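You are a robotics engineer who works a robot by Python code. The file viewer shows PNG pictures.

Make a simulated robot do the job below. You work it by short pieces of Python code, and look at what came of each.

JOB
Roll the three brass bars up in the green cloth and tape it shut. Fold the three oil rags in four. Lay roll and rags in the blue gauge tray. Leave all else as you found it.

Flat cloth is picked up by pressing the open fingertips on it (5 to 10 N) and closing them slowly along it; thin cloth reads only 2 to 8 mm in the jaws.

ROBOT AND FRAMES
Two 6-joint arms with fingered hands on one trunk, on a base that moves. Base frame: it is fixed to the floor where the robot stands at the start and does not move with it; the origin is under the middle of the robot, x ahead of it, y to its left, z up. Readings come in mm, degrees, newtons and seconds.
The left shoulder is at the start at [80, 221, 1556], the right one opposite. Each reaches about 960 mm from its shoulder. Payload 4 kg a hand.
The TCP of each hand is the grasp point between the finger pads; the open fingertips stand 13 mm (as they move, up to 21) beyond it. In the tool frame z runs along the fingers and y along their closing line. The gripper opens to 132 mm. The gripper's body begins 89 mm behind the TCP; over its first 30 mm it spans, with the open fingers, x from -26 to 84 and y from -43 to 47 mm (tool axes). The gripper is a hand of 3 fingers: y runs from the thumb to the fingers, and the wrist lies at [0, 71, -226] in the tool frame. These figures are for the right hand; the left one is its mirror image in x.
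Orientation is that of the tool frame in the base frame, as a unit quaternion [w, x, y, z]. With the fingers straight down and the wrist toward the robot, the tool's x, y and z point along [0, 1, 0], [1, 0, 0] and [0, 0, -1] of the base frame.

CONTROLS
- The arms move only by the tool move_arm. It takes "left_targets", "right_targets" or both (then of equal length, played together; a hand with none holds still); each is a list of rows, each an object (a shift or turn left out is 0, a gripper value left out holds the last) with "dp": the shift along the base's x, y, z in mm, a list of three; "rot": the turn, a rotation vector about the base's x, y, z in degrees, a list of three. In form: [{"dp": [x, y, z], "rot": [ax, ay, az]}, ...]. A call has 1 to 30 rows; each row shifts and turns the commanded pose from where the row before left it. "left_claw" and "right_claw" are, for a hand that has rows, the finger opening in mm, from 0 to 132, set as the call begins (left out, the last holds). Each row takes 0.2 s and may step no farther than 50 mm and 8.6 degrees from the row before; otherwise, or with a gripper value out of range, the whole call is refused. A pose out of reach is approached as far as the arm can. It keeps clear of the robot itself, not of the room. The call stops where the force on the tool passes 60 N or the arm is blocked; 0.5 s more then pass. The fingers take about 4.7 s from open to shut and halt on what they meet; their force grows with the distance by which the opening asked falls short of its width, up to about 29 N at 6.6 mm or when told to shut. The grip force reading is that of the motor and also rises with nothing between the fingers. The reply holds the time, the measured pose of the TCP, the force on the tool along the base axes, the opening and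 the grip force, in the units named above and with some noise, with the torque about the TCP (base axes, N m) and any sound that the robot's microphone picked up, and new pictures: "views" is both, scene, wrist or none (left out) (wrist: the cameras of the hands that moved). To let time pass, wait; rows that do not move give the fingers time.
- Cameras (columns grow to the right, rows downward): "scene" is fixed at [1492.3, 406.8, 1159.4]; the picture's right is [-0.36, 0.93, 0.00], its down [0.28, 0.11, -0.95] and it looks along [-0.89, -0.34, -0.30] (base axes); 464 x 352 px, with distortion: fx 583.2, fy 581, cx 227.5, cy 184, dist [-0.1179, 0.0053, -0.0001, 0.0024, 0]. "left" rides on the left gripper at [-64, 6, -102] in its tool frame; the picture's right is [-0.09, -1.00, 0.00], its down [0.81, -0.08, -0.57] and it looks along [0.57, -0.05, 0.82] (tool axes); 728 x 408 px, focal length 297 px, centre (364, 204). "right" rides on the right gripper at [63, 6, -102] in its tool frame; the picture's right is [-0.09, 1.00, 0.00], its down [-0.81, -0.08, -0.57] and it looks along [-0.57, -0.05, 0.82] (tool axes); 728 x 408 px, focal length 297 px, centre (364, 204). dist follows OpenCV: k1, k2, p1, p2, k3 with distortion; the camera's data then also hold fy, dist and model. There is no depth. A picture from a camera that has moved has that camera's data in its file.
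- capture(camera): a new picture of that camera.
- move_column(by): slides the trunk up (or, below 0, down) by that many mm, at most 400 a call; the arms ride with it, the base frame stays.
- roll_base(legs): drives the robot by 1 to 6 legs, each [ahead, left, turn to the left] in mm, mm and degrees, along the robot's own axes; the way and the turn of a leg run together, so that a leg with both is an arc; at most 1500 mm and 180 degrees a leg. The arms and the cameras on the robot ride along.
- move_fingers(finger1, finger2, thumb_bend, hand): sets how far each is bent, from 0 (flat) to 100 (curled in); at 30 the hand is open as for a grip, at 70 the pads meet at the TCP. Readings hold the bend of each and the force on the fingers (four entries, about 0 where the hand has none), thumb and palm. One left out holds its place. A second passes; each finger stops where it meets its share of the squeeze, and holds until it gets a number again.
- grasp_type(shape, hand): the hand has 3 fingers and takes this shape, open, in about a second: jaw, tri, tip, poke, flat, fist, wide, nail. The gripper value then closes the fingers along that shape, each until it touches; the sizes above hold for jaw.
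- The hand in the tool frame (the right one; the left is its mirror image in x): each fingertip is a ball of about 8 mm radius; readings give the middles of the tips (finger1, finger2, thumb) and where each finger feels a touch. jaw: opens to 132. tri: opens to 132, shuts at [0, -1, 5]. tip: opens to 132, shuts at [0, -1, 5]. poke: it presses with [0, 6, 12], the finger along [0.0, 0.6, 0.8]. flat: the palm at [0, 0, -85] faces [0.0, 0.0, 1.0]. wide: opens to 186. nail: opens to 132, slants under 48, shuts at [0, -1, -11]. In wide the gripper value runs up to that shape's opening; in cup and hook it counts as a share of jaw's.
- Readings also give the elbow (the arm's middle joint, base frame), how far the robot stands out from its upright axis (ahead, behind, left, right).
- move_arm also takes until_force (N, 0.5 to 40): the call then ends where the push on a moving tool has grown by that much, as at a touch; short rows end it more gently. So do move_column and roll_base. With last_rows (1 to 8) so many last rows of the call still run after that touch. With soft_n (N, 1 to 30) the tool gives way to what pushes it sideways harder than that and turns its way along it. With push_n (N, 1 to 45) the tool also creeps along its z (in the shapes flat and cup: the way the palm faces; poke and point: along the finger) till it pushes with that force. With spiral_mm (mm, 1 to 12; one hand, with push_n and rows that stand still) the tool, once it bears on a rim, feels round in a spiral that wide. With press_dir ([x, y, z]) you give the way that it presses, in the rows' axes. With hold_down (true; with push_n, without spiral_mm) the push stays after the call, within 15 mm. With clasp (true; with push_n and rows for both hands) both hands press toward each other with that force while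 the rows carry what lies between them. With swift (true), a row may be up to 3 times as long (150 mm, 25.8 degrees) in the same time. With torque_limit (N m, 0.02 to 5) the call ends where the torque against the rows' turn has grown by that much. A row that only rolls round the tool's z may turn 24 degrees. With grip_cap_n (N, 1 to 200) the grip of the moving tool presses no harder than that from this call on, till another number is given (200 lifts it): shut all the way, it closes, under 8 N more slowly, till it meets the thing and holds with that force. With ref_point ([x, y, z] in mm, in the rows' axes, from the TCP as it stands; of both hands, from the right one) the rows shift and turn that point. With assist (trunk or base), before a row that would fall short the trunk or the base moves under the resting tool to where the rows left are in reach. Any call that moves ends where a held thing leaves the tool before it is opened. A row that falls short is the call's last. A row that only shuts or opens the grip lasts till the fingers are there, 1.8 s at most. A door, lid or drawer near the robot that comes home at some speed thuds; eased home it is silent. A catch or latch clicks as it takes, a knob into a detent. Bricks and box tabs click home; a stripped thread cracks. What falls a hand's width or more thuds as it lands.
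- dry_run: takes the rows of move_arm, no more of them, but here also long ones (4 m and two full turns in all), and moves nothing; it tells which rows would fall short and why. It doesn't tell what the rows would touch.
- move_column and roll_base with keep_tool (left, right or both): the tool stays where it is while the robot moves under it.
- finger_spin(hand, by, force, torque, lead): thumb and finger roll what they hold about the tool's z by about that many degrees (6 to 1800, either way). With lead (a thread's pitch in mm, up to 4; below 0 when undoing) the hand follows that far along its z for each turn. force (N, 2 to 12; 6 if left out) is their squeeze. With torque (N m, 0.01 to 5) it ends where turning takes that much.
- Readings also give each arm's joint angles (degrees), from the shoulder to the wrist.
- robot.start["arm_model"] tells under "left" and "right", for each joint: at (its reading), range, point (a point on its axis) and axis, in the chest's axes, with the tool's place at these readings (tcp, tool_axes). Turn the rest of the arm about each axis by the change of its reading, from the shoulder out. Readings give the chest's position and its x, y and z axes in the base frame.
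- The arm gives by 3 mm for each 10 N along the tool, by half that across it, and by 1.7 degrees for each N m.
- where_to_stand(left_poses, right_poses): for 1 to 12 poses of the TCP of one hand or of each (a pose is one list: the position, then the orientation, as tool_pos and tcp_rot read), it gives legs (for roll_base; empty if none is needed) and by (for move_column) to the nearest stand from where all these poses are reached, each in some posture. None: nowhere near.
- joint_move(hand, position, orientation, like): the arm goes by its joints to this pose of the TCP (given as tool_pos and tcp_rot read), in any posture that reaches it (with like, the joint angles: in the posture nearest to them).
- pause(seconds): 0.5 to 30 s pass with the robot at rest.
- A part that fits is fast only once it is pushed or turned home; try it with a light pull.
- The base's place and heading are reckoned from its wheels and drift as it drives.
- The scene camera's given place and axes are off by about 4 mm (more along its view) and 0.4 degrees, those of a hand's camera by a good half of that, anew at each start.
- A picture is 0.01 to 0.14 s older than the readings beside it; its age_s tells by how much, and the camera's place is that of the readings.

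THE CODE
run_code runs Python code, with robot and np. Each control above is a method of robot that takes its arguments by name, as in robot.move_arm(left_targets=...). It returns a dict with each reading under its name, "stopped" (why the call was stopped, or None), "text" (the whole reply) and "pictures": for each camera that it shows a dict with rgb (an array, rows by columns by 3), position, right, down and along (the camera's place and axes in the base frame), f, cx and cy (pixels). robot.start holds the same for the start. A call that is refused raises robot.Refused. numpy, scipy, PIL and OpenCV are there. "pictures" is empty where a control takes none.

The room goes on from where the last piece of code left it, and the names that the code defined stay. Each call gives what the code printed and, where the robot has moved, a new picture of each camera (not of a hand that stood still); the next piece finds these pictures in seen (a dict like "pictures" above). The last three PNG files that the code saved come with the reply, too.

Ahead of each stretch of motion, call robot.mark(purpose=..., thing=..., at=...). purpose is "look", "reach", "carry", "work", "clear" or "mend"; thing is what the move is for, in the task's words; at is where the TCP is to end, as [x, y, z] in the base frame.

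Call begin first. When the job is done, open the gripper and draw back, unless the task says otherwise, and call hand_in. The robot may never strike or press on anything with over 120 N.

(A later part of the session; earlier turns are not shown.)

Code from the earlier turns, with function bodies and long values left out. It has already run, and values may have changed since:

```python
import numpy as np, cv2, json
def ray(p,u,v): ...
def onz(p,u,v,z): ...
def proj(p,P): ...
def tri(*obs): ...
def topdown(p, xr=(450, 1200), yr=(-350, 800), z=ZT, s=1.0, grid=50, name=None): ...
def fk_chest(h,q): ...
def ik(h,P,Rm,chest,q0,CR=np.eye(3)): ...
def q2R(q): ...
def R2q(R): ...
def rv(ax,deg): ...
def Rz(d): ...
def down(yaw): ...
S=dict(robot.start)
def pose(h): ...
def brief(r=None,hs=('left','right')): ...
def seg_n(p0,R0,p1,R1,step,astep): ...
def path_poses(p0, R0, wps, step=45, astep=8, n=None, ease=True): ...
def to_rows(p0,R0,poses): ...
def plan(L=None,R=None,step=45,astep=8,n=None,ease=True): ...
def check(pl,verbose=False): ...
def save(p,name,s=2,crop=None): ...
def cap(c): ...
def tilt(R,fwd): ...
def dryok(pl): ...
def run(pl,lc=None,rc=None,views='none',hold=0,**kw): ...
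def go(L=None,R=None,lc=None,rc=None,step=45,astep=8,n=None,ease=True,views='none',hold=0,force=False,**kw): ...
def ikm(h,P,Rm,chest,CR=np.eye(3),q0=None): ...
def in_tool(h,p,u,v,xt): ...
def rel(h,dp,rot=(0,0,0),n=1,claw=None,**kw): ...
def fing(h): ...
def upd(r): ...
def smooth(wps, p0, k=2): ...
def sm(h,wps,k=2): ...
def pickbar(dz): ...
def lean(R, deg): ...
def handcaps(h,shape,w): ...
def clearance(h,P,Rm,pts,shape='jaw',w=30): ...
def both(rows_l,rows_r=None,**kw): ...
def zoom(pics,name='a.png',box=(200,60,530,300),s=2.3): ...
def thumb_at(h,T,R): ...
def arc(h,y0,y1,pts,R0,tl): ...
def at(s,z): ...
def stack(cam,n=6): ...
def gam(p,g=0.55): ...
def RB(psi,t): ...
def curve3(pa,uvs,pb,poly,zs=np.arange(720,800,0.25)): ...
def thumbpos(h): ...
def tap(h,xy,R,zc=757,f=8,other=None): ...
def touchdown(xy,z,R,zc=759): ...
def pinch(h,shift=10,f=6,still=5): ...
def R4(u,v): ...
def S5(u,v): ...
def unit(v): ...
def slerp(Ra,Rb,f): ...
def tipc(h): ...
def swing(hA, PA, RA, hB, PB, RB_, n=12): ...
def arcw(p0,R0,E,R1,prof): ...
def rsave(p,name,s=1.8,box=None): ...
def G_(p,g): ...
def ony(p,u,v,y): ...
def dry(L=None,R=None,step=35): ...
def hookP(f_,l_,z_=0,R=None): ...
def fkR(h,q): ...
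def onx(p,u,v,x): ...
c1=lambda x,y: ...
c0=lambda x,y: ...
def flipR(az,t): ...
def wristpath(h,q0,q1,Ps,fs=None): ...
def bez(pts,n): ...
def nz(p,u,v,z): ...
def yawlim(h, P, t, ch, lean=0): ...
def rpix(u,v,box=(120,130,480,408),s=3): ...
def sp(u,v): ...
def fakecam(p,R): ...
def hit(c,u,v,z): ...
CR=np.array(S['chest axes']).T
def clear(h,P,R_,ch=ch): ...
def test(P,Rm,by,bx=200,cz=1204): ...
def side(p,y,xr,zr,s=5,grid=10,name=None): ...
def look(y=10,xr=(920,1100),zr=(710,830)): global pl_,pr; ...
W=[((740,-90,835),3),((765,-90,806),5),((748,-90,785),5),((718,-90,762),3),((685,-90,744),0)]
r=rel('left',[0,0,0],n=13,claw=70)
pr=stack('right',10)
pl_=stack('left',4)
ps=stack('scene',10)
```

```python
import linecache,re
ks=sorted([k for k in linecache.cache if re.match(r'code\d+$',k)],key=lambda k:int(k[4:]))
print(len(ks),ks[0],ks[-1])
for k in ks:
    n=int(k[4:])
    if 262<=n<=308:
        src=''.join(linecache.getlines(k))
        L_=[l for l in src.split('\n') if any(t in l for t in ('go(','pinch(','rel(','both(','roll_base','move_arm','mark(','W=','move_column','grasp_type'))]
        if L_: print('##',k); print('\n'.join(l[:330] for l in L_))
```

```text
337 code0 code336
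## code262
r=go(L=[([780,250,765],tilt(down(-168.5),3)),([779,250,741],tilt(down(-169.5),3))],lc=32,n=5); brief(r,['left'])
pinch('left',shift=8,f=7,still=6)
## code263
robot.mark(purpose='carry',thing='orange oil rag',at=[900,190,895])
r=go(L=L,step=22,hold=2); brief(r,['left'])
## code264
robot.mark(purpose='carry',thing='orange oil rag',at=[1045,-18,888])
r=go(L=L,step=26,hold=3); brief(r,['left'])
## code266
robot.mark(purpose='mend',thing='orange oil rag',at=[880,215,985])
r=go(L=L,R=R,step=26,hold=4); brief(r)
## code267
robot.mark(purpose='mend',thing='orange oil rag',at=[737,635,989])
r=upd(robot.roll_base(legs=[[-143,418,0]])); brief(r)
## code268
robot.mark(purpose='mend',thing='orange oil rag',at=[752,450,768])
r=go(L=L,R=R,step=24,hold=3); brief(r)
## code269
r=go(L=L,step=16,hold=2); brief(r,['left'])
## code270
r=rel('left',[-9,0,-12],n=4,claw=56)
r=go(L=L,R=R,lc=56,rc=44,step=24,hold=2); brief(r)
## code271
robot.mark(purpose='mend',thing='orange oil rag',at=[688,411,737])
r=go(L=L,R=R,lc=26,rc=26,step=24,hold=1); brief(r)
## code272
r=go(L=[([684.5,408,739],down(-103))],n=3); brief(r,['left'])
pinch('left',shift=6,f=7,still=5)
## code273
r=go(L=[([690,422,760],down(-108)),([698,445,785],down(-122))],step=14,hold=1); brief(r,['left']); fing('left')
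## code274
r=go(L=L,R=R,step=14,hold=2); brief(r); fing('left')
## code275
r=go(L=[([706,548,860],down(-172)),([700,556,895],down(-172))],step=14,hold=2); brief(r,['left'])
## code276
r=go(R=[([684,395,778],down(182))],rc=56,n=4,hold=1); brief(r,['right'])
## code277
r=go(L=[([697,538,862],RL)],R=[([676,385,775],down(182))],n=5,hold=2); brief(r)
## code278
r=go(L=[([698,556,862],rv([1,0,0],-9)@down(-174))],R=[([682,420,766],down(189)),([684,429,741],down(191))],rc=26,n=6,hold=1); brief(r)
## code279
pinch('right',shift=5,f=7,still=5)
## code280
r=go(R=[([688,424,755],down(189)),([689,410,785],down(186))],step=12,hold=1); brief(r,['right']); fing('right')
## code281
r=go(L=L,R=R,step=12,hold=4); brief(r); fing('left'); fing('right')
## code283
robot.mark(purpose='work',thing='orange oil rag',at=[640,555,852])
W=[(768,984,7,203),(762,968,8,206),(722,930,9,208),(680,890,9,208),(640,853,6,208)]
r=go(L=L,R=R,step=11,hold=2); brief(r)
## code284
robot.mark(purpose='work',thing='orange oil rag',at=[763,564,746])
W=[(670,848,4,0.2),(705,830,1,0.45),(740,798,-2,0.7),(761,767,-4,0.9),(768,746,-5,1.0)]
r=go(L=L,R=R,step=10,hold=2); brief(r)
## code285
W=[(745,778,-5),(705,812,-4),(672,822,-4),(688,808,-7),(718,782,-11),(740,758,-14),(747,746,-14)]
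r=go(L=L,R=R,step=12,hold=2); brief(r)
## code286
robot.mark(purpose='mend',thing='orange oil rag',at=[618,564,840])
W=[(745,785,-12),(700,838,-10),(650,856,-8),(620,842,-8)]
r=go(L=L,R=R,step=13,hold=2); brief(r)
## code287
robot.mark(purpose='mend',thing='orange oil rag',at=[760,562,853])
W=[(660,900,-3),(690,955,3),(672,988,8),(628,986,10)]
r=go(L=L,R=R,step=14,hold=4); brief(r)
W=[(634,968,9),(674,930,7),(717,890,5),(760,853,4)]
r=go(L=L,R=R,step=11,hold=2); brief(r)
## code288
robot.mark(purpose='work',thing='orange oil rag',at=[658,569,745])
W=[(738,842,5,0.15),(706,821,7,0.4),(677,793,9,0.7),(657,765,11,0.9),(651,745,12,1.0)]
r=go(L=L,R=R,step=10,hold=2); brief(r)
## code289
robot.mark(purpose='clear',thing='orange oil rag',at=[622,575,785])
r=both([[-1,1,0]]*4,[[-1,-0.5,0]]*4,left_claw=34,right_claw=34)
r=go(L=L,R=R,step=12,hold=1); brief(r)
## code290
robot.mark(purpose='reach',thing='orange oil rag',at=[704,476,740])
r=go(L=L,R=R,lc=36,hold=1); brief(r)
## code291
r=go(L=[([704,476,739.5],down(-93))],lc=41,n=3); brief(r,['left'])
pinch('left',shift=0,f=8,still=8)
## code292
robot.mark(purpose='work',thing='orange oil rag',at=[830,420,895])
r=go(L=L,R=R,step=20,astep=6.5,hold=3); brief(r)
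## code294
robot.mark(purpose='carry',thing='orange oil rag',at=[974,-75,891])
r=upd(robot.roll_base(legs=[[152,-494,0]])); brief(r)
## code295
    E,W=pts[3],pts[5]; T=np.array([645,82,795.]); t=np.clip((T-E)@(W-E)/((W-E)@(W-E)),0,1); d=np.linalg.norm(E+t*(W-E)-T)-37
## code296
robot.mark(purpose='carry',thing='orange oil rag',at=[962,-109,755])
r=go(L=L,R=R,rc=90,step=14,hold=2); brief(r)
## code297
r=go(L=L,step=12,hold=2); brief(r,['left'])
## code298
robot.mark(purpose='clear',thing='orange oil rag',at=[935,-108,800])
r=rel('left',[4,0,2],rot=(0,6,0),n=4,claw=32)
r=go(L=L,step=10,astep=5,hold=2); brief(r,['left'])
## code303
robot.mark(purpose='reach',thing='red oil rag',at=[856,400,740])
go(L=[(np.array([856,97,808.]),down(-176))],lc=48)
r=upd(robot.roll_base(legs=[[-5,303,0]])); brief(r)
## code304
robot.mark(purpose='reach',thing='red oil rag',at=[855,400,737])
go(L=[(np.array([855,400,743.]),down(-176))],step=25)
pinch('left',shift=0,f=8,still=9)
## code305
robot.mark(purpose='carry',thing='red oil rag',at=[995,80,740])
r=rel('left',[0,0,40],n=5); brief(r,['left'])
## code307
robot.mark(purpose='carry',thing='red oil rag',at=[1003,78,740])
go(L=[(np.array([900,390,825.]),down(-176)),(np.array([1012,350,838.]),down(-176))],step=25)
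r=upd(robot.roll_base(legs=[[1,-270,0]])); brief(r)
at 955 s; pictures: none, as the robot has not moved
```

```python
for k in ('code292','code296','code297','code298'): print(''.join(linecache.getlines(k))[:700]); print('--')
robot.mark(purpose='mend',thing='white oil rag',at=[780,-84,737])
go(L=[(np.array([772,-85,775.]),down(-171)),(np.array([780,-84,741.]),down(-170))],lc=27,n=8,hold=1)
brief(None,['left'])
pr=stack('right',8); pl_=stack('left',4)
rsave(pr,'r.png',6,(330,120,500,250)); rsave(pl_,'l.png',1.5)
```

```text
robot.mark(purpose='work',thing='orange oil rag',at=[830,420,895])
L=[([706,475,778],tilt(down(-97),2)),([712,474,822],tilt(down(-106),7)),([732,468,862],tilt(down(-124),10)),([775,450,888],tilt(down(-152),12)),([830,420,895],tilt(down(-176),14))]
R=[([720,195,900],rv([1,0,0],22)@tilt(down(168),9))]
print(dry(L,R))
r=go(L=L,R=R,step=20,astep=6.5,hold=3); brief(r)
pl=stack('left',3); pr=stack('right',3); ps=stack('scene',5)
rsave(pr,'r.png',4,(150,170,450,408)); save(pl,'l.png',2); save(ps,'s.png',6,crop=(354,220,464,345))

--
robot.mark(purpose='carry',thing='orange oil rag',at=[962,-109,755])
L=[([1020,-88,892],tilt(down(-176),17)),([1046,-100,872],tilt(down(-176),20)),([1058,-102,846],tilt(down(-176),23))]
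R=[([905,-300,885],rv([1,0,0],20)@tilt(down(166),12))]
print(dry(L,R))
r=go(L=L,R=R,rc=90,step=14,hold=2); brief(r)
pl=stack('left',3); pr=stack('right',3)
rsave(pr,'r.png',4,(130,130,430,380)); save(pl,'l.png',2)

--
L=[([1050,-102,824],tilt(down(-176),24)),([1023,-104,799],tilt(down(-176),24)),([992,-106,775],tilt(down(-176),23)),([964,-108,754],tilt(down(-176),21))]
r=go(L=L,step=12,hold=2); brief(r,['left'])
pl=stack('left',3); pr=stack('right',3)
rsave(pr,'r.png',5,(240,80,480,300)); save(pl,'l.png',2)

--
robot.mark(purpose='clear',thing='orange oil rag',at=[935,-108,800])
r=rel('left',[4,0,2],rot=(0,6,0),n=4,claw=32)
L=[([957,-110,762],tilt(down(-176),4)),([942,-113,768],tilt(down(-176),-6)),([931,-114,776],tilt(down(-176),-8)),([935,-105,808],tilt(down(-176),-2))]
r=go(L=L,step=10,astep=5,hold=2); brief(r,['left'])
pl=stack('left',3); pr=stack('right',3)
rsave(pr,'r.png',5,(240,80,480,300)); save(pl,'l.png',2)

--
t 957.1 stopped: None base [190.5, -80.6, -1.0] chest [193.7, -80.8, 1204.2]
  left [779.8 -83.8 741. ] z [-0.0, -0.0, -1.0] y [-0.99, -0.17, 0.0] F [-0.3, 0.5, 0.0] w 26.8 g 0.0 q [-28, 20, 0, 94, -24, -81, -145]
at 957 s; pictures: scene, left, r.png, l.png
```

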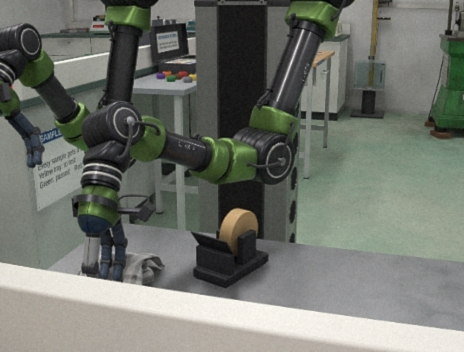

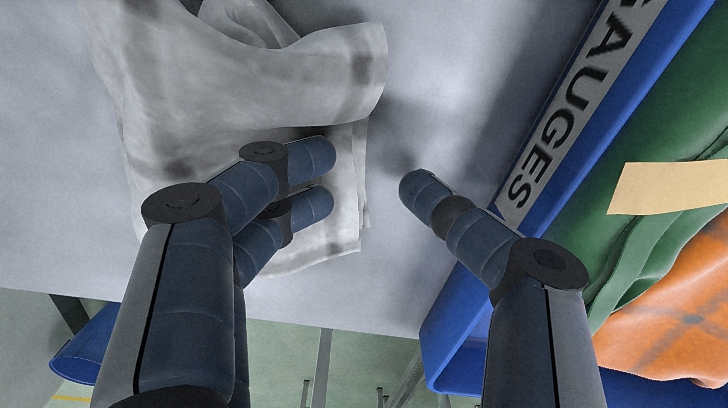

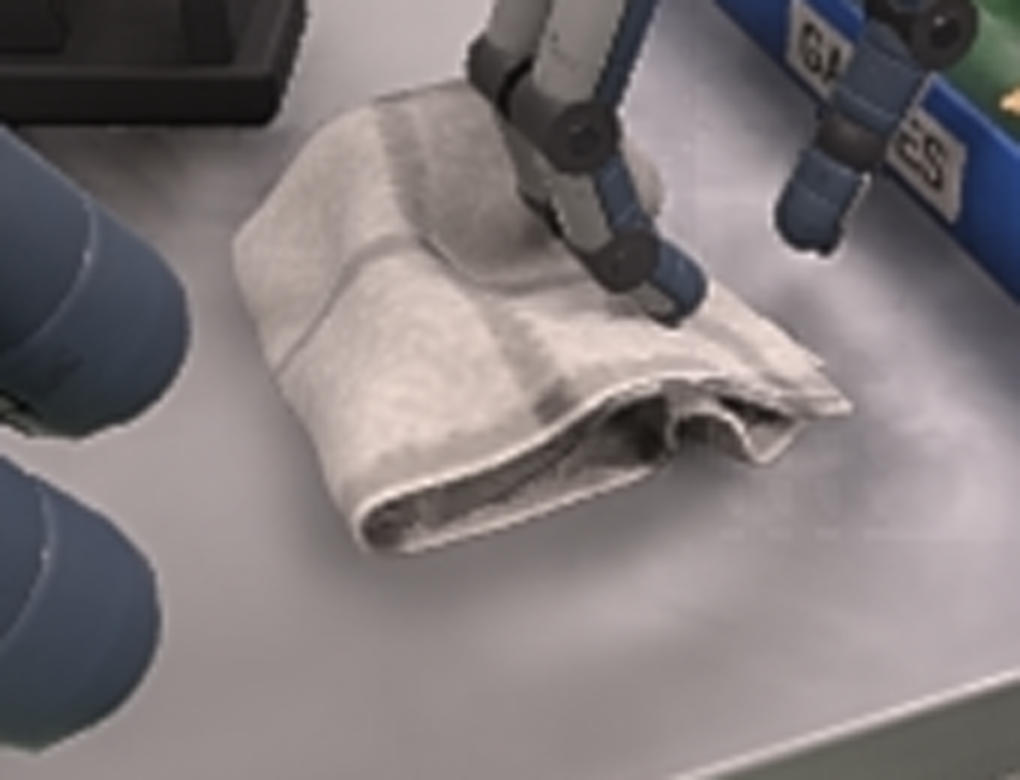

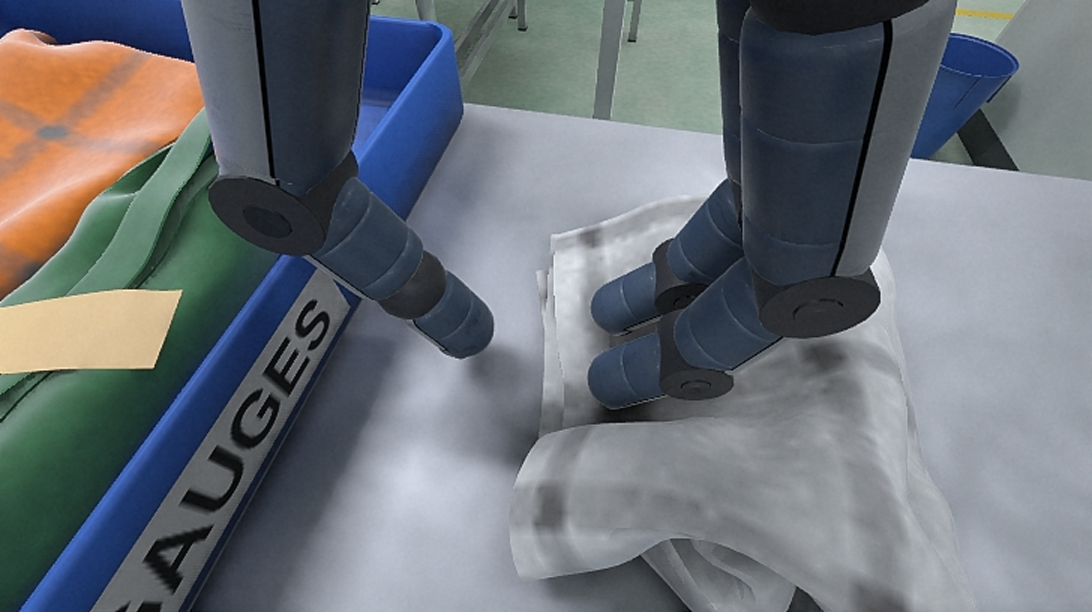

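```python
pinch('left',shift=-8,f=7,still=5)
p,R_=pose('left')
go(L=[(p+[-4,0,22],R_),(p+[-18,0,48],R_)],step=12,hold=1)
brief(None,['left'])
pr=stack('right',8); pl_=stack('left',4)
rsave(pr,'r.png',6,(330,120,500,250)); rsave(pl_,'l.png',1.5)
```

```text
pressed [780.  -84.2 736.2] [-2.1, 0.8, 10.5]
t 960.4 stopped: None base [190.5, -80.6, -1.0] chest [193.5, -80.8, 1204.2]
  left [772.  -85.2 734.5] z [-0.0, -0.0, -1.0] y [-0.99, -0.16, 0.0] F [0.6, 0.8, 2.6] w 0.0 g 28.8 q [-28, 19, 0, 94, -24, -81, -144]
   tips [[-11.4, 0.5, 3.1], [11.4, 1.0, 2.5], [0.5, -0.3, 0.8]] ff [0.0, 0.0, 0.1, 0.1, 0.0, 0.0] touch None T [-0.1, 0.02, -0.02]
t 962.4 stopped: None base [190.5, -80.6, -1.0] chest [193.7, -80.8, 1204.2]
  left [753.7 -85.1 781.6] z [-0.0, -0.0, -1.0] y [-0.99, -0.17, 0.0] F [0.1, 0.9, -0.2] w 0.0 g 3.3 q [-29, 19, 0, 102, -24, -89, -147]
at 962 s; pictures: scene, left, r.png, l.png
```

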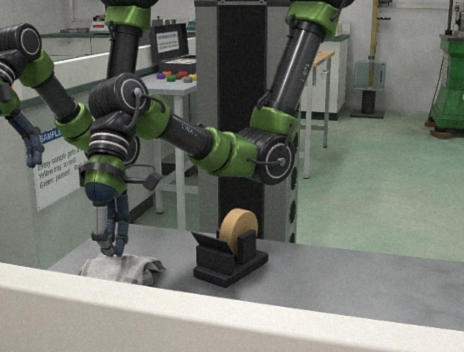

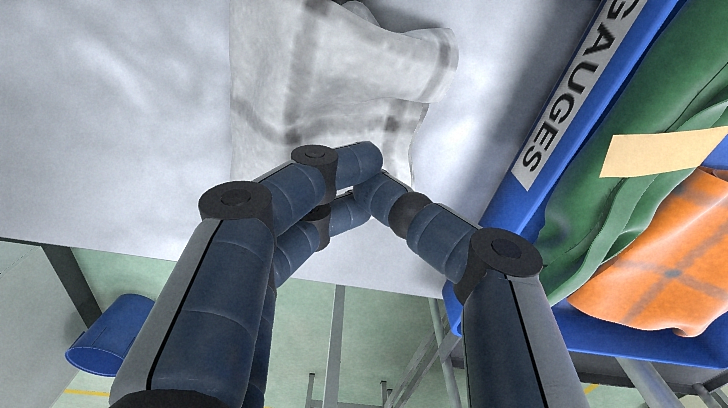

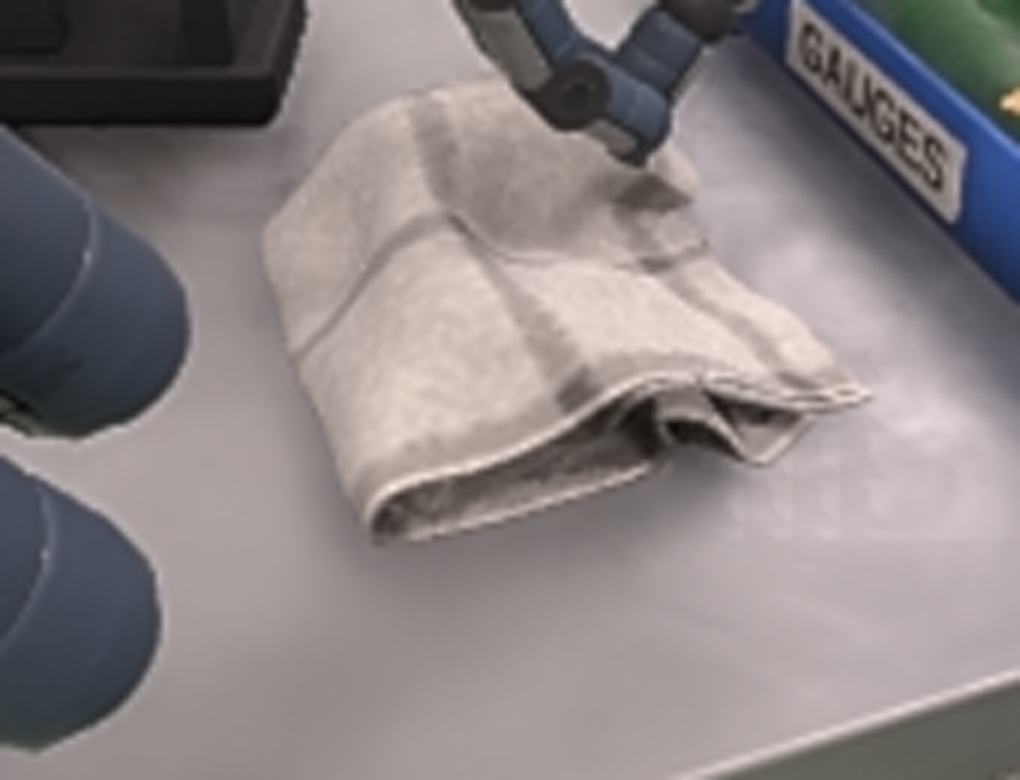

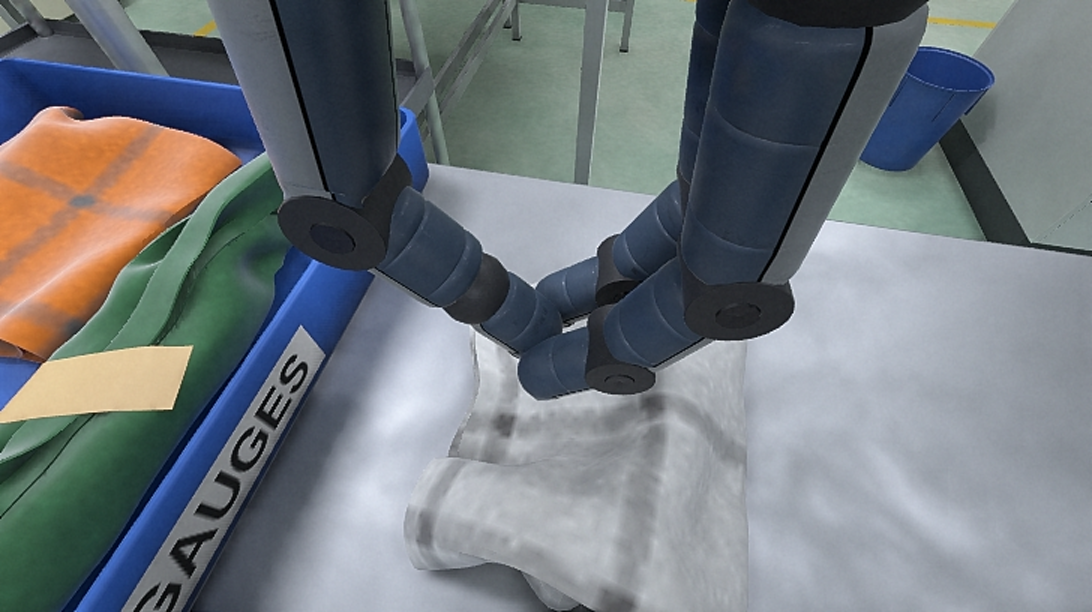

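```python
topdown(pl_,(660,820),(-160,0),z=745,s=5,grid=20,name='t.png')
c=np.array(S['chest position'],float)
for p,y,t in (((765,-55,741),-82,0),((765,-55,741),-90,0),((790,-70,880),-90,10),((800,-70,990),-90,20),((790,-70,990),-90,25),((690,-70,860),-90,15),((620,-70,790),-90,5),((580,-70,742),-90,0),((600,-70,990),-90,35),((810,-70,742),-90,0)):
    q0=np.array(S['left_joint angles'],float); q0[6]=-60
    q,e=ik('left',np.array(p,float),tilt(down(y),t),c,q0,CR); _,_,pts=fk_chest('left',q)
    print(p,y,t,round(e),q.round().astype(int).tolist(),(c+CR@np.array(pts[3])).round(),(c+CR@np.array(pts[5])).round())
```

```text
(765, -55, 741) -82 0 66 [-25, 33, 0, 66, -37, -112, -71] [483.  36. 911.] [ 792. -115.  928.]
(765, -55, 741) -90 0 47 [-26, 30, 0, 73, -40, -112, -79] [467.  39. 899.] [ 772. -116.  940.]
(790, -70, 880) -90 10 84 [-28, 33, 0, 89, -49, -112, -87] [475.  27. 909.] [ 748. -122. 1056.]
(800, -70, 990) -90 20 92 [-31, 37, 0, 100, -59, -112, -94] [488.   8. 926.] [ 713. -128. 1148.]
(790, -70, 990) -90 25 80 [-32, 33, 0, 105, -61, -112, -92] [471.  10. 913.] [ 684. -127. 1145.]
(690, -70, 860) -90 15 99 [-34, 13, 0, 114, -51, -112, -82] [368.  71. 847.] [ 613.  -99. 1019.]
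(620, -70, 790) -90 5 117 [-35, 2, 0, 115, -42, -112, -77] [312. 110. 831.] [575. -77. 951.]
(580, -70, 742) -90 0 115 [-36, -3, 0, 113, -37, -112, -73] [286. 128. 828.] [555. -71. 909.]
(600, -70, 990) -90 35 113 [-50, 7, 0, 140, -75, -112, -88] [325.  73. 837.] [ 461.  -95. 1105.]
(810, -70, 742) -90 0 21 [-26, 40, 0, 58, -39, -112, -75] [513.  16. 944.] [ 819. -140.  956.]
at 962 s; pictures: t.png
```

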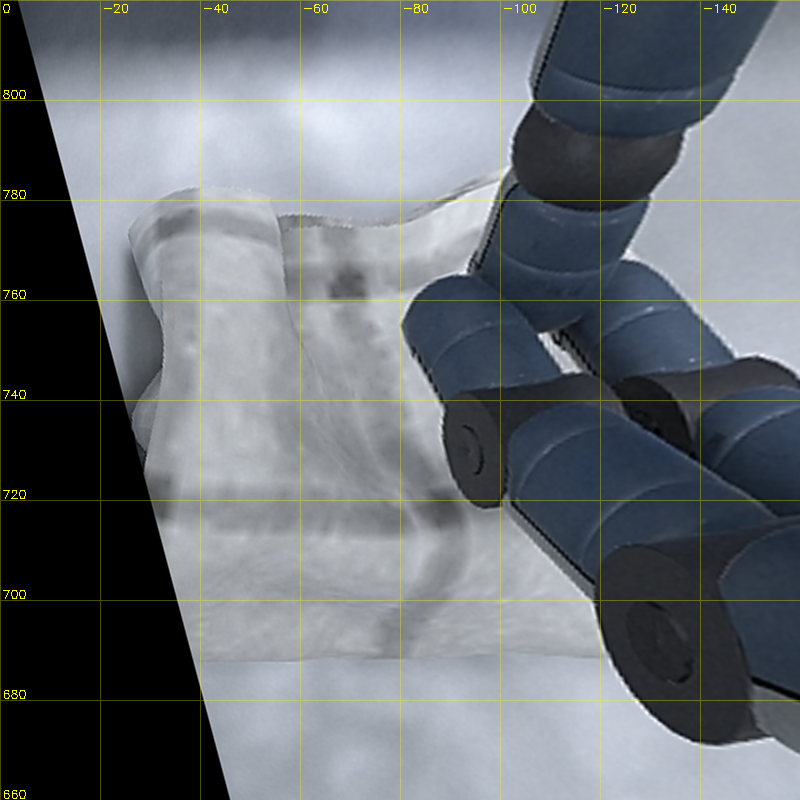

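```python
def T_(p,Rm,cz=None):
    cc=c.copy()
    if cz: cc[2]=cz
    q0=np.array(S['left_joint angles'],float); q0[6]=-80
    q,e=ik('left',np.array(p,float),Rm,cc,q0,CR); _,_,pts=fk_chest('left',q)
    return round(e),q.round().astype(int).tolist(),(cc+CR@np.array(pts[3])).round().tolist(),(cc+CR@np.array(pts[5])).round().tolist()
for y in (-90,-100,-110,-120):
    for t in (0,8,14,20):
        print(y,t,T_((765,-52,743),tilt(down(y),t))[:2])
for cz in (1300,1380):
    for p,t in (((765,-52,743),0),((790,-60,990),15),((600,-60,990),20),((580,-60,745),0),((815,-60,745),0)):
        print(cz,p,t,T_(p,tilt(down(-95),t),cz))
```

```text
-90 0 (48, [-26, 30, 0, 74, -40, -112, -79])
-90 8 (31, [-28, 25, 0, 84, -43, -112, -76])
-90 14 (16, [-30, 22, 0, 89, -45, -112, -73])
-90 20 (1, [-32, 19, 0, 92, -48, -112, -69])
-100 0 (21, [-27, 28, 0, 79, -42, -112, -88])
-100 8 (4, [-29, 24, 0, 87, -45, -112, -85])
-100 14 (0, [-31, 21, 0, 91, -47, -110, -81])
-100 20 (0, [-32, 18, 0, 94, -50, -107, -77])
-110 0 (0, [-28, 27, 0, 84, -43, -111, -97])
-110 8 (0, [-30, 22, 0, 89, -46, -107, -93])
-110 14 (0, [-31, 19, 0, 93, -48, -104, -89])
-110 20 (0, [-33, 16, 0, 96, -51, -101, -85])
-120 0 (0, [-28, 25, 0, 87, -42, -105, -105])
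-120 8 (0, [-30, 20, 0, 92, -45, -101, -101])
-120 14 (0, [-31, 17, 0, 95, -48, -98, -97])
-120 20 (0, [-33, 14, 0, 98, -51, -94, -93])
1300 (765, -52, 743) 0 (0, [-28, 28, 0, 65, -38, -107, -74], [456.0, 40.0, 988.0], [759.0, -122.0, 969.0])
1300 (790, -60, 990) 15 (60, [-29, 30, 0, 97, -52, -112, -92], [463.0, 30.0, 995.0], [720.0, -116.0, 1172.0])
1300 (600, -60, 990) 20 (112, [-42, -1, 0, 134, -57, -112, -86], [295.0, 117.0, 925.0], [499.0, -67.0, 1132.0])
1300 (580, -60, 745) 0 (50, [-38, 0, 0, 100, -36, -112, -69], [301.0, 115.0, 925.0], [568.0, -100.0, 946.0])
1300 (815, -60, 745) 0 (0, [-26, 39, 0, 48, -37, -101, -71], [506.0, 21.0, 1030.0], [809.0, -130.0, 971.0])
1380 (765, -52, 743) 0 (0, [-28, 32, 0, 46, -36, -95, -64], [472.0, 31.0, 1081.0], [759.0, -122.0, 969.0])
1380 (790, -60, 990) 15 (25, [-29, 27, 0, 91, -49, -112, -83], [448.0, 37.0, 1064.0], [724.0, -122.0, 1192.0])
1380 (600, -60, 990) 20 (78, [-42, -4, 0, 127, -52, -112, -75], [280.0, 130.0, 1004.0], [507.0, -79.0, 1157.0])
1380 (580, -60, 745) 0 (2, [-41, 4, 0, 86, -34, -112, -60], [318.0, 97.0, 1009.0], [574.0, -129.0, 969.0])
1380 (815, -60, 745) 0 (6, [-26, 50, 0, 12, -37, -81, -56], [549.0, -0.0, 1168.0], [803.0, -127.0, 974.0])
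at 962 s; pictures: none, as the robot has not moved
```

```python
for p in ((780,-55,870),(760,-60,985),(680,-60,985),(620,-60,975),(660,-55,900),(720,-50,820),(815,-45,745),(580,-50,745),(640,-50,800)):
    out=[]
    for y in (-110,-125,-140):
        for t in range(0,61,5):
            e,q,E,W_=T_(p,tilt(down(y),t))
            if e<1 and q[5]>-110 and q[3]<145: out.append((y,t,q[3],E,W_)); break
    print(p,out)
```

```text
(780, -55, 870) [(-110, 25, 106, [423.0, 38.0, 875.0], [663.0, -121.0, 1064.0]), (-125, 10, 102, [454.0, 32.0, 893.0], [701.0, -113.0, 1085.0]), (-140, 0, 99, [473.0, 33.0, 905.0], [726.0, -100.0, 1096.0])]
(760, -60, 985) [(-110, 40, 120, [422.0, 16.0, 882.0], [596.0, -126.0, 1142.0]), (-125, 30, 119, [440.0, 12.0, 892.0], [612.0, -118.0, 1160.0]), (-140, 20, 118, [460.0, 11.0, 905.0], [632.0, -105.0, 1178.0])]
(680, -60, 985) [(-110, 45, 132, [365.0, 32.0, 855.0], [503.0, -126.0, 1127.0]), (-125, 35, 132, [382.0, 23.0, 864.0], [517.0, -118.0, 1147.0]), (-140, 25, 132, [403.0, 17.0, 874.0], [536.0, -105.0, 1167.0])]
(620, -60, 975) [(-110, 55, 138, [305.0, 79.0, 834.0], [421.0, -126.0, 1085.0]), (-125, 40, 139, [331.0, 50.0, 843.0], [444.0, -118.0, 1122.0]), (-140, 30, 140, [350.0, 37.0, 850.0], [460.0, -105.0, 1143.0])]
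(660, -55, 900) [(-110, 45, 130, [311.0, 90.0, 833.0], [483.0, -121.0, 1042.0]), (-125, 30, 130, [338.0, 69.0, 840.0], [512.0, -113.0, 1075.0]), (-140, 20, 130, [356.0, 61.0, 846.0], [532.0, -100.0, 1093.0])]
(720, -50, 820) [(-110, 25, 113, [365.0, 67.0, 847.0], [603.0, -116.0, 1014.0]), (-125, 10, 110, [395.0, 56.0, 859.0], [641.0, -108.0, 1035.0]), (-140, 0, 107, [414.0, 55.0, 866.0], [666.0, -95.0, 1046.0])]
(815, -45, 745) [(-110, 0, 73, [485.0, 36.0, 912.0], [791.0, -111.0, 971.0]), (-125, 0, 78, [471.0, 43.0, 900.0], [774.0, -103.0, 971.0]), (-140, 0, 82, [458.0, 52.0, 890.0], [761.0, -90.0, 971.0])]
(580, -50, 745) [(-110, 40, 121, [250.0, 176.0, 830.0], [416.0, -116.0, 902.0]), (-125, 15, 123, [274.0, 136.0, 828.0], [482.0, -108.0, 952.0]), (-140, 0, 121, [295.0, 117.0, 829.0], [526.0, -95.0, 971.0])]
(640, -50, 800) [(-110, 35, 123, [287.0, 121.0, 828.0], [491.0, -116.0, 971.0]), (-125, 20, 123, [309.0, 102.0, 831.0], [525.0, -108.0, 998.0]), (-140, 5, 121, [338.0, 86.0, 837.0], [566.0, -95.0, 1020.0])]
at 962 s; pictures: none, as the robot has not moved
```

```python
robot.mark(purpose='mend',thing='white oil rag',at=[765,-46,744])
r=upd(robot.roll_base(legs=[[-110,0,0]],keep_tool='left')); brief(r)
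c=np.array(S['chest position'],float)
for p,y,t in (((765,-46,744),-95,0),((765,-46,744),-100,4),((790,-55,870),-100,15),((810,-60,990),-100,30),((700,-55,870),-105,25),((575,-50,745),-110,15),((575,-50,745),-105,20)):
    print(p,y,t,T_(p,tilt(down(y),t)))
go(L=[(np.array([758,-65,797.]),tilt(down(-140),2)),(np.array([764,-48,790.]),tilt(down(-100),4))],lc=48,step=20,astep=8,hold=1)
brief(None,['left'])
pr=stack('right',8); pl_=stack('left',4)
rsave(pr,'r.png',6,(250,130,420,260)); save(pl_,'l.png',1.5)
topdown(pl_,(660,820),(-160,20),z=745,s=5,grid=20,name='t.png');
```

```text
t 966.1 stopped: None base [85.3, -79.4, -0.6] chest [86.5, -79.6, 1204.2]
  left [756.3 -85.6 781.4] z [-0.0, -0.0, -1.0] y [-0.99, -0.17, 0.0] F [-0.4, 0.8, -0.2] w 0.0 g 14.1 q [-24, 34, 0, 79, -22, -78, -148]
  right [ 582.1 -328.2  885.1] z [0.21, 0.33, -0.92] y [-0.95, 0.3, -0.11] F [-1.3, 0.0, 0.5] w 90.2 g 0.0 q [14, 6, 0, 137, 15, -94, -162]
(765, -46, 744) -95 0 (0, [-23, 48, 0, 46, -39, -105, -78], [443.0, 20.0, 983.0], [759.0, -116.0, 970.0])
(765, -46, 744) -100 4 (0, [-24, 43, 0, 55, -41, -102, -82], [423.0, 25.0, 957.0], [737.0, -116.0, 968.0])
(790, -55, 870) -100 15 (0, [-25, 45, 0, 71, -48, -108, -88], [428.0, 15.0, 967.0], [720.0, -125.0, 1085.0])
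(810, -60, 990) -100 30 (0, [-27, 48, 0, 83, -55, -107, -90], [435.0, 0.0, 984.0], [687.0, -130.0, 1179.0])
(700, -55, 870) -105 25 (0, [-31, 27, 0, 100, -55, -109, -92], [338.0, 32.0, 889.0], [588.0, -123.0, 1067.0])
(575, -50, 745) -110 15 (0, [-37, 9, 0, 107, -51, -110, -88], [238.0, 82.0, 840.0], [493.0, -116.0, 957.0])
(575, -50, 745) -105 20 (0, [-39, 7, 0, 108, -53, -110, -80], [229.0, 87.0, 837.0], [481.0, -118.0, 951.0])
t 968.6 stopped: None base [85.3, -79.4, -0.6] chest [86.7, -79.6, 1204.2]
  left [764.7 -48.2 790.4] z [0.07, 0.01, -1.0] y [-0.17, -0.98, -0.02] F [-0.1, 0.9, -0.1] w 47.7 g 0.0 q [-24, 43, 0, 63, -43, -108, -88]
at 969 s; pictures: scene, right, left, r.png, l.png, t.png
```

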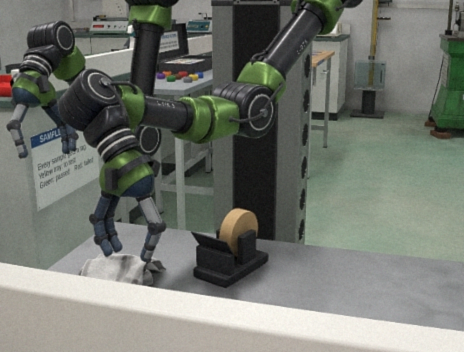

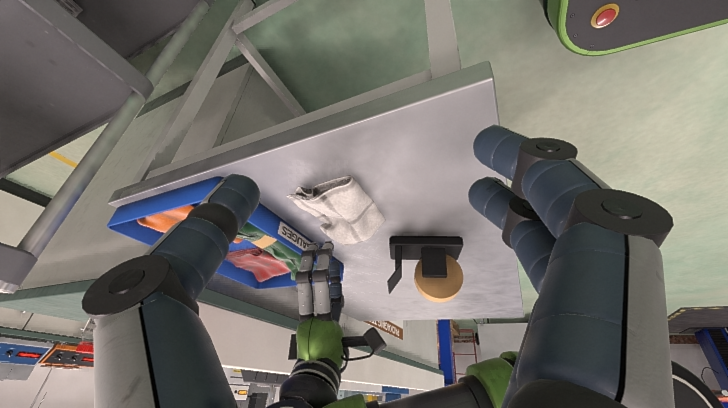

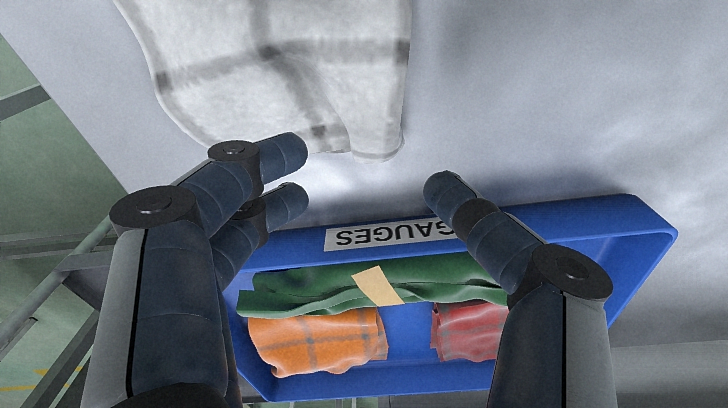

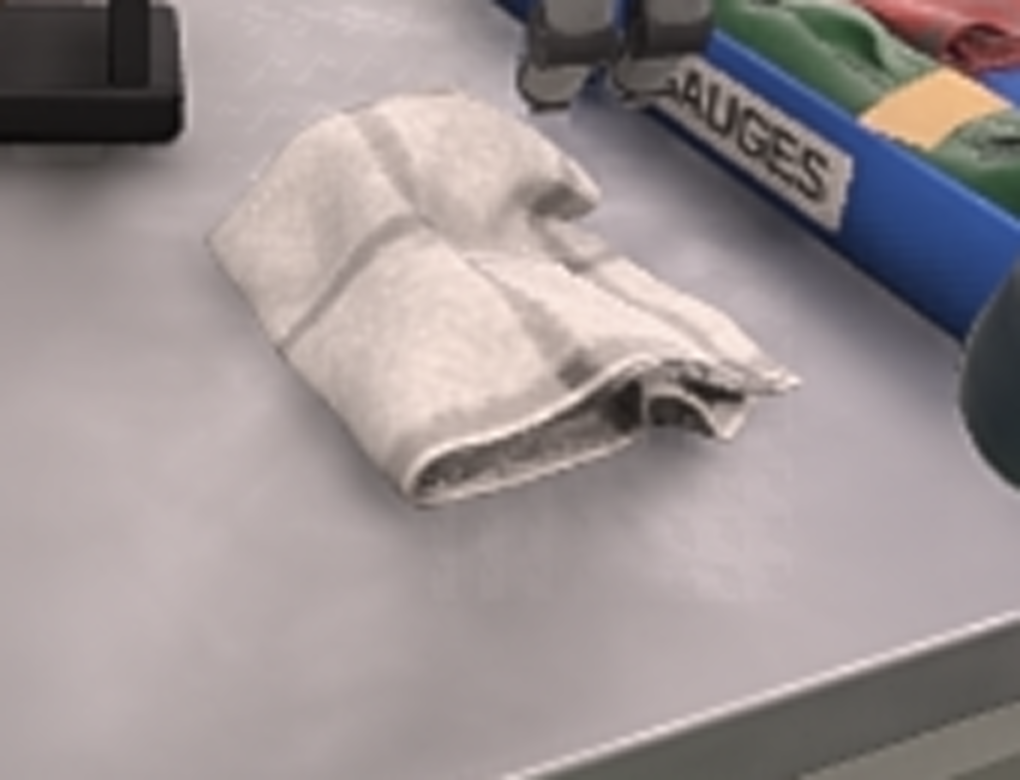

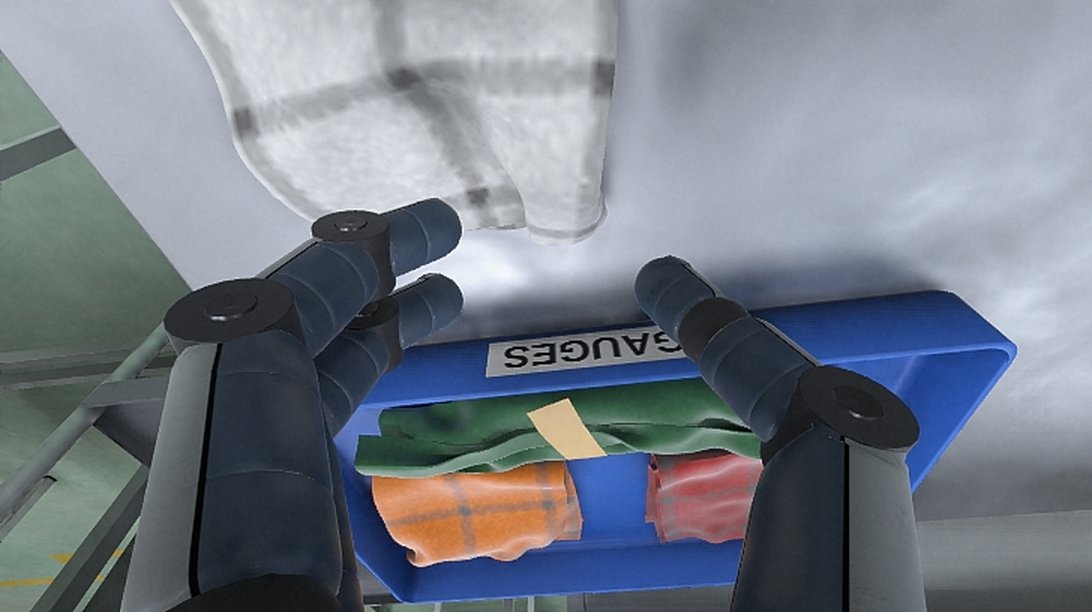

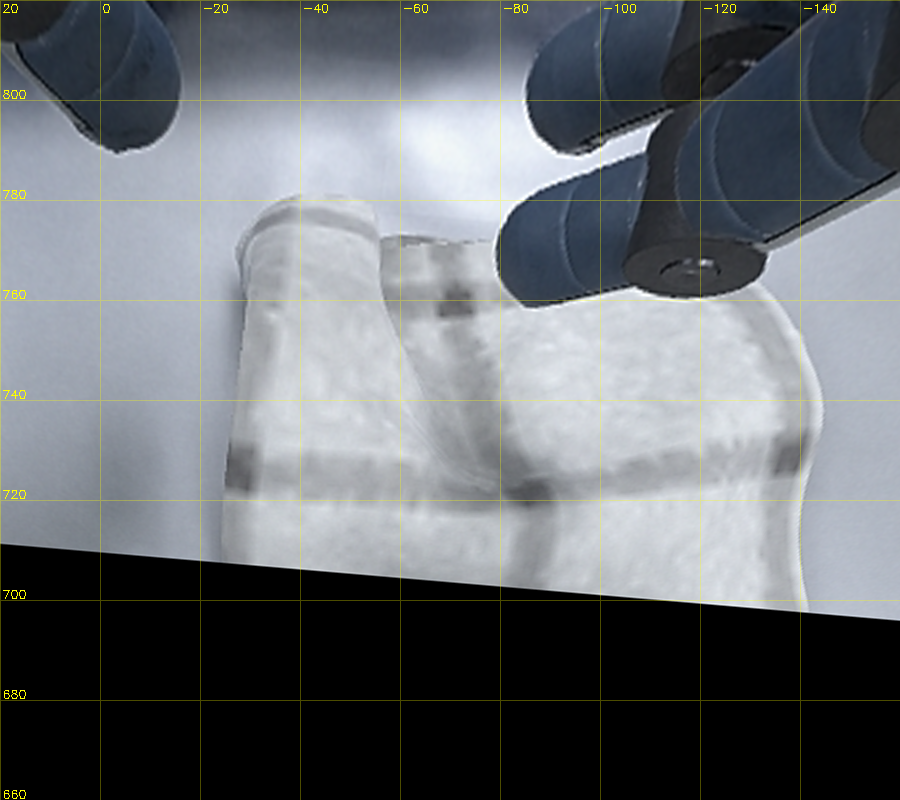

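```python
go(L=[(np.array([765,-47,742.]),tilt(down(-99),2))],step=15)
r=rel('left',[0,-4,0],n=10,claw=0); brief(r,['left']); fing('left')
pr=stack('right',8); pl_=stack('left',4)
rsave(pr,'r.png',6,(250,130,420,260)); save(pl_,'l.png',1.5)
```

```text
t 974.5 stopped: None base [85.3, -79.4, -0.6] chest [86.6, -79.6, 1204.2]
  left [764.  -51.1 741.4] z [0.04, -0.0, -1.0] y [-0.16, -0.99, -0.0] F [-0.1, 1.0, 0.5] w 0.0 g 28.5 q [-24, 44, 0, 54, -40, -104, -82]
   tips [[-11.1, 3.6, 6.6], [12.1, 5.5, 5.2], [0.4, -6.9, 4.6]] ff [0.1, 0.1, 0.1, 0.0, 0.0, 0.0] touch None T [-0.12, 0.0, -0.01]
at 975 s; pictures: scene, left, r.png, l.png
```

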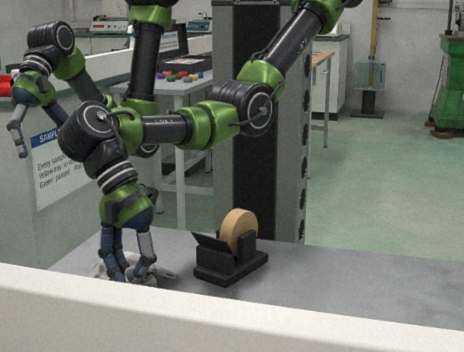

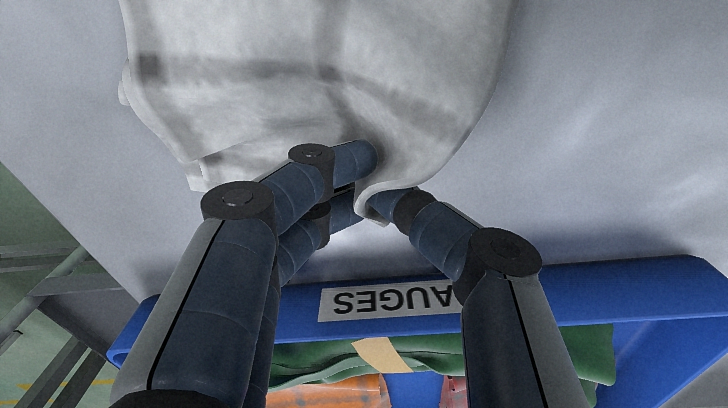

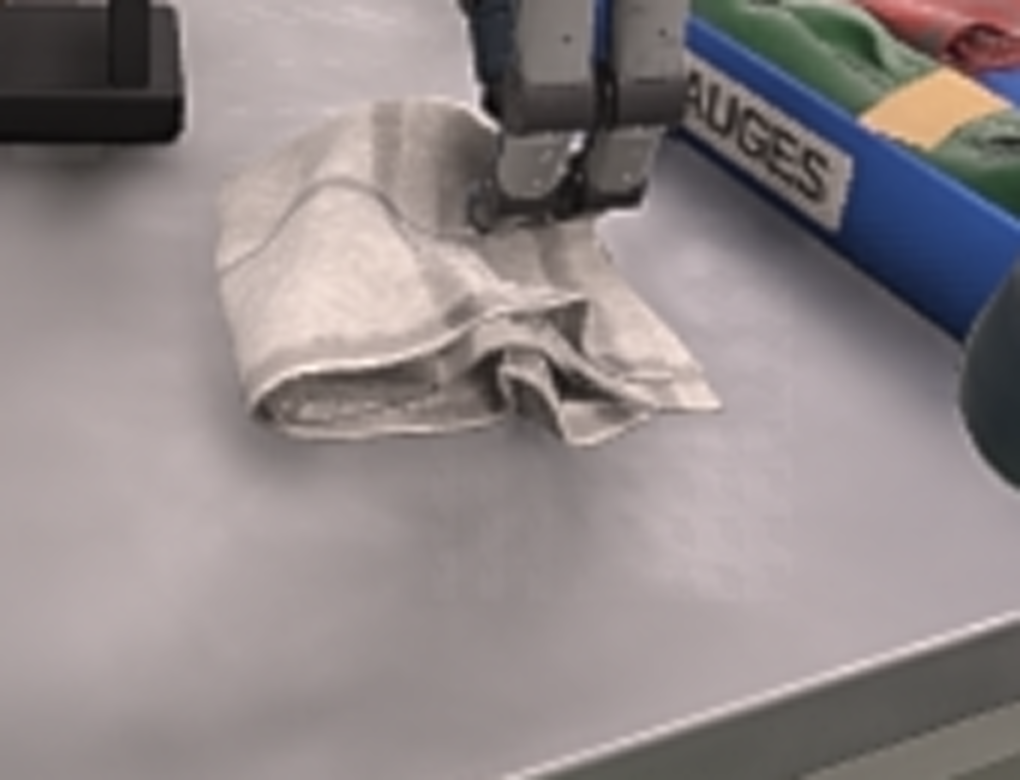

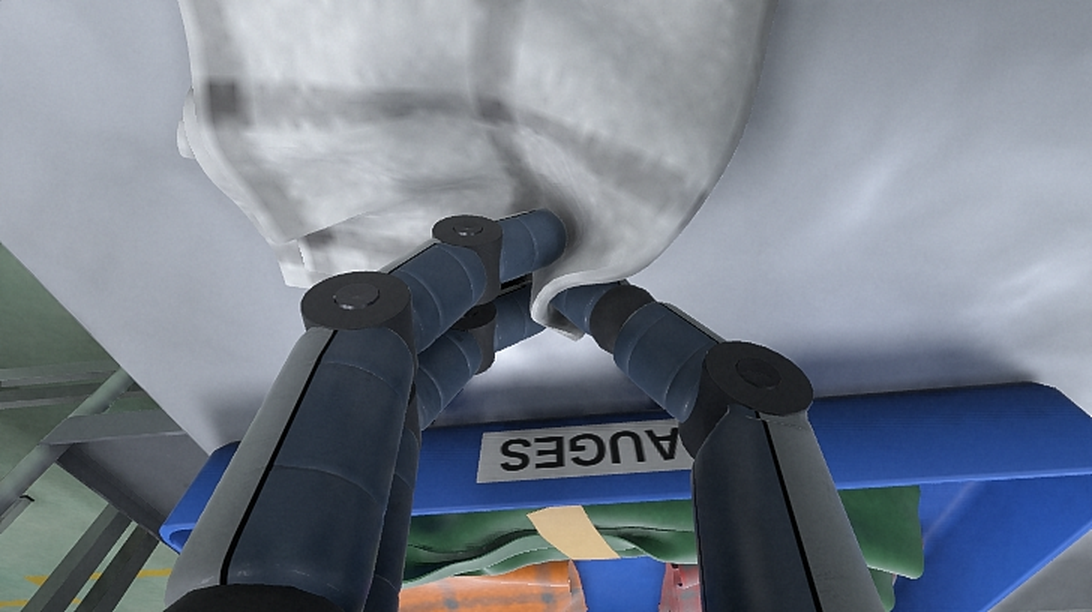

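```python
robot.mark(purpose='mend',thing='white oil rag',at=[720,-45,860])
go(L=[(np.array([762,-48,775.]),tilt(down(-99),5)),(np.array([745,-42,820.]),tilt(down(-101),14)),(np.array([715,-38,860.]),tilt(down(-104),24))],step=16,astep=5,hold=1)
brief(None,['left'])
pr=stack('right',8); pl_=stack('left',4); ps=stack('scene',8)
rsave(pr,'r.png',5,(250,130,450,310)); save(pl_,'l.png',1.5); save(ps,'s.png',6,(50,170,210,300))
```

```text
t 977.1 stopped: None base [85.3, -79.4, -0.6] chest [86.2, -79.5, 1204.2]
  left [714.9 -38.  860.1] z [0.4, 0.0, -0.92] y [-0.22, -0.97, -0.1] F [0.6, 1.6, -1.1] w 0.0 g 29.4 q [-28, 27, 0, 99, -54, -108, -92]
at 977 s; pictures: scene, left, r.png, l.png, s.png
```

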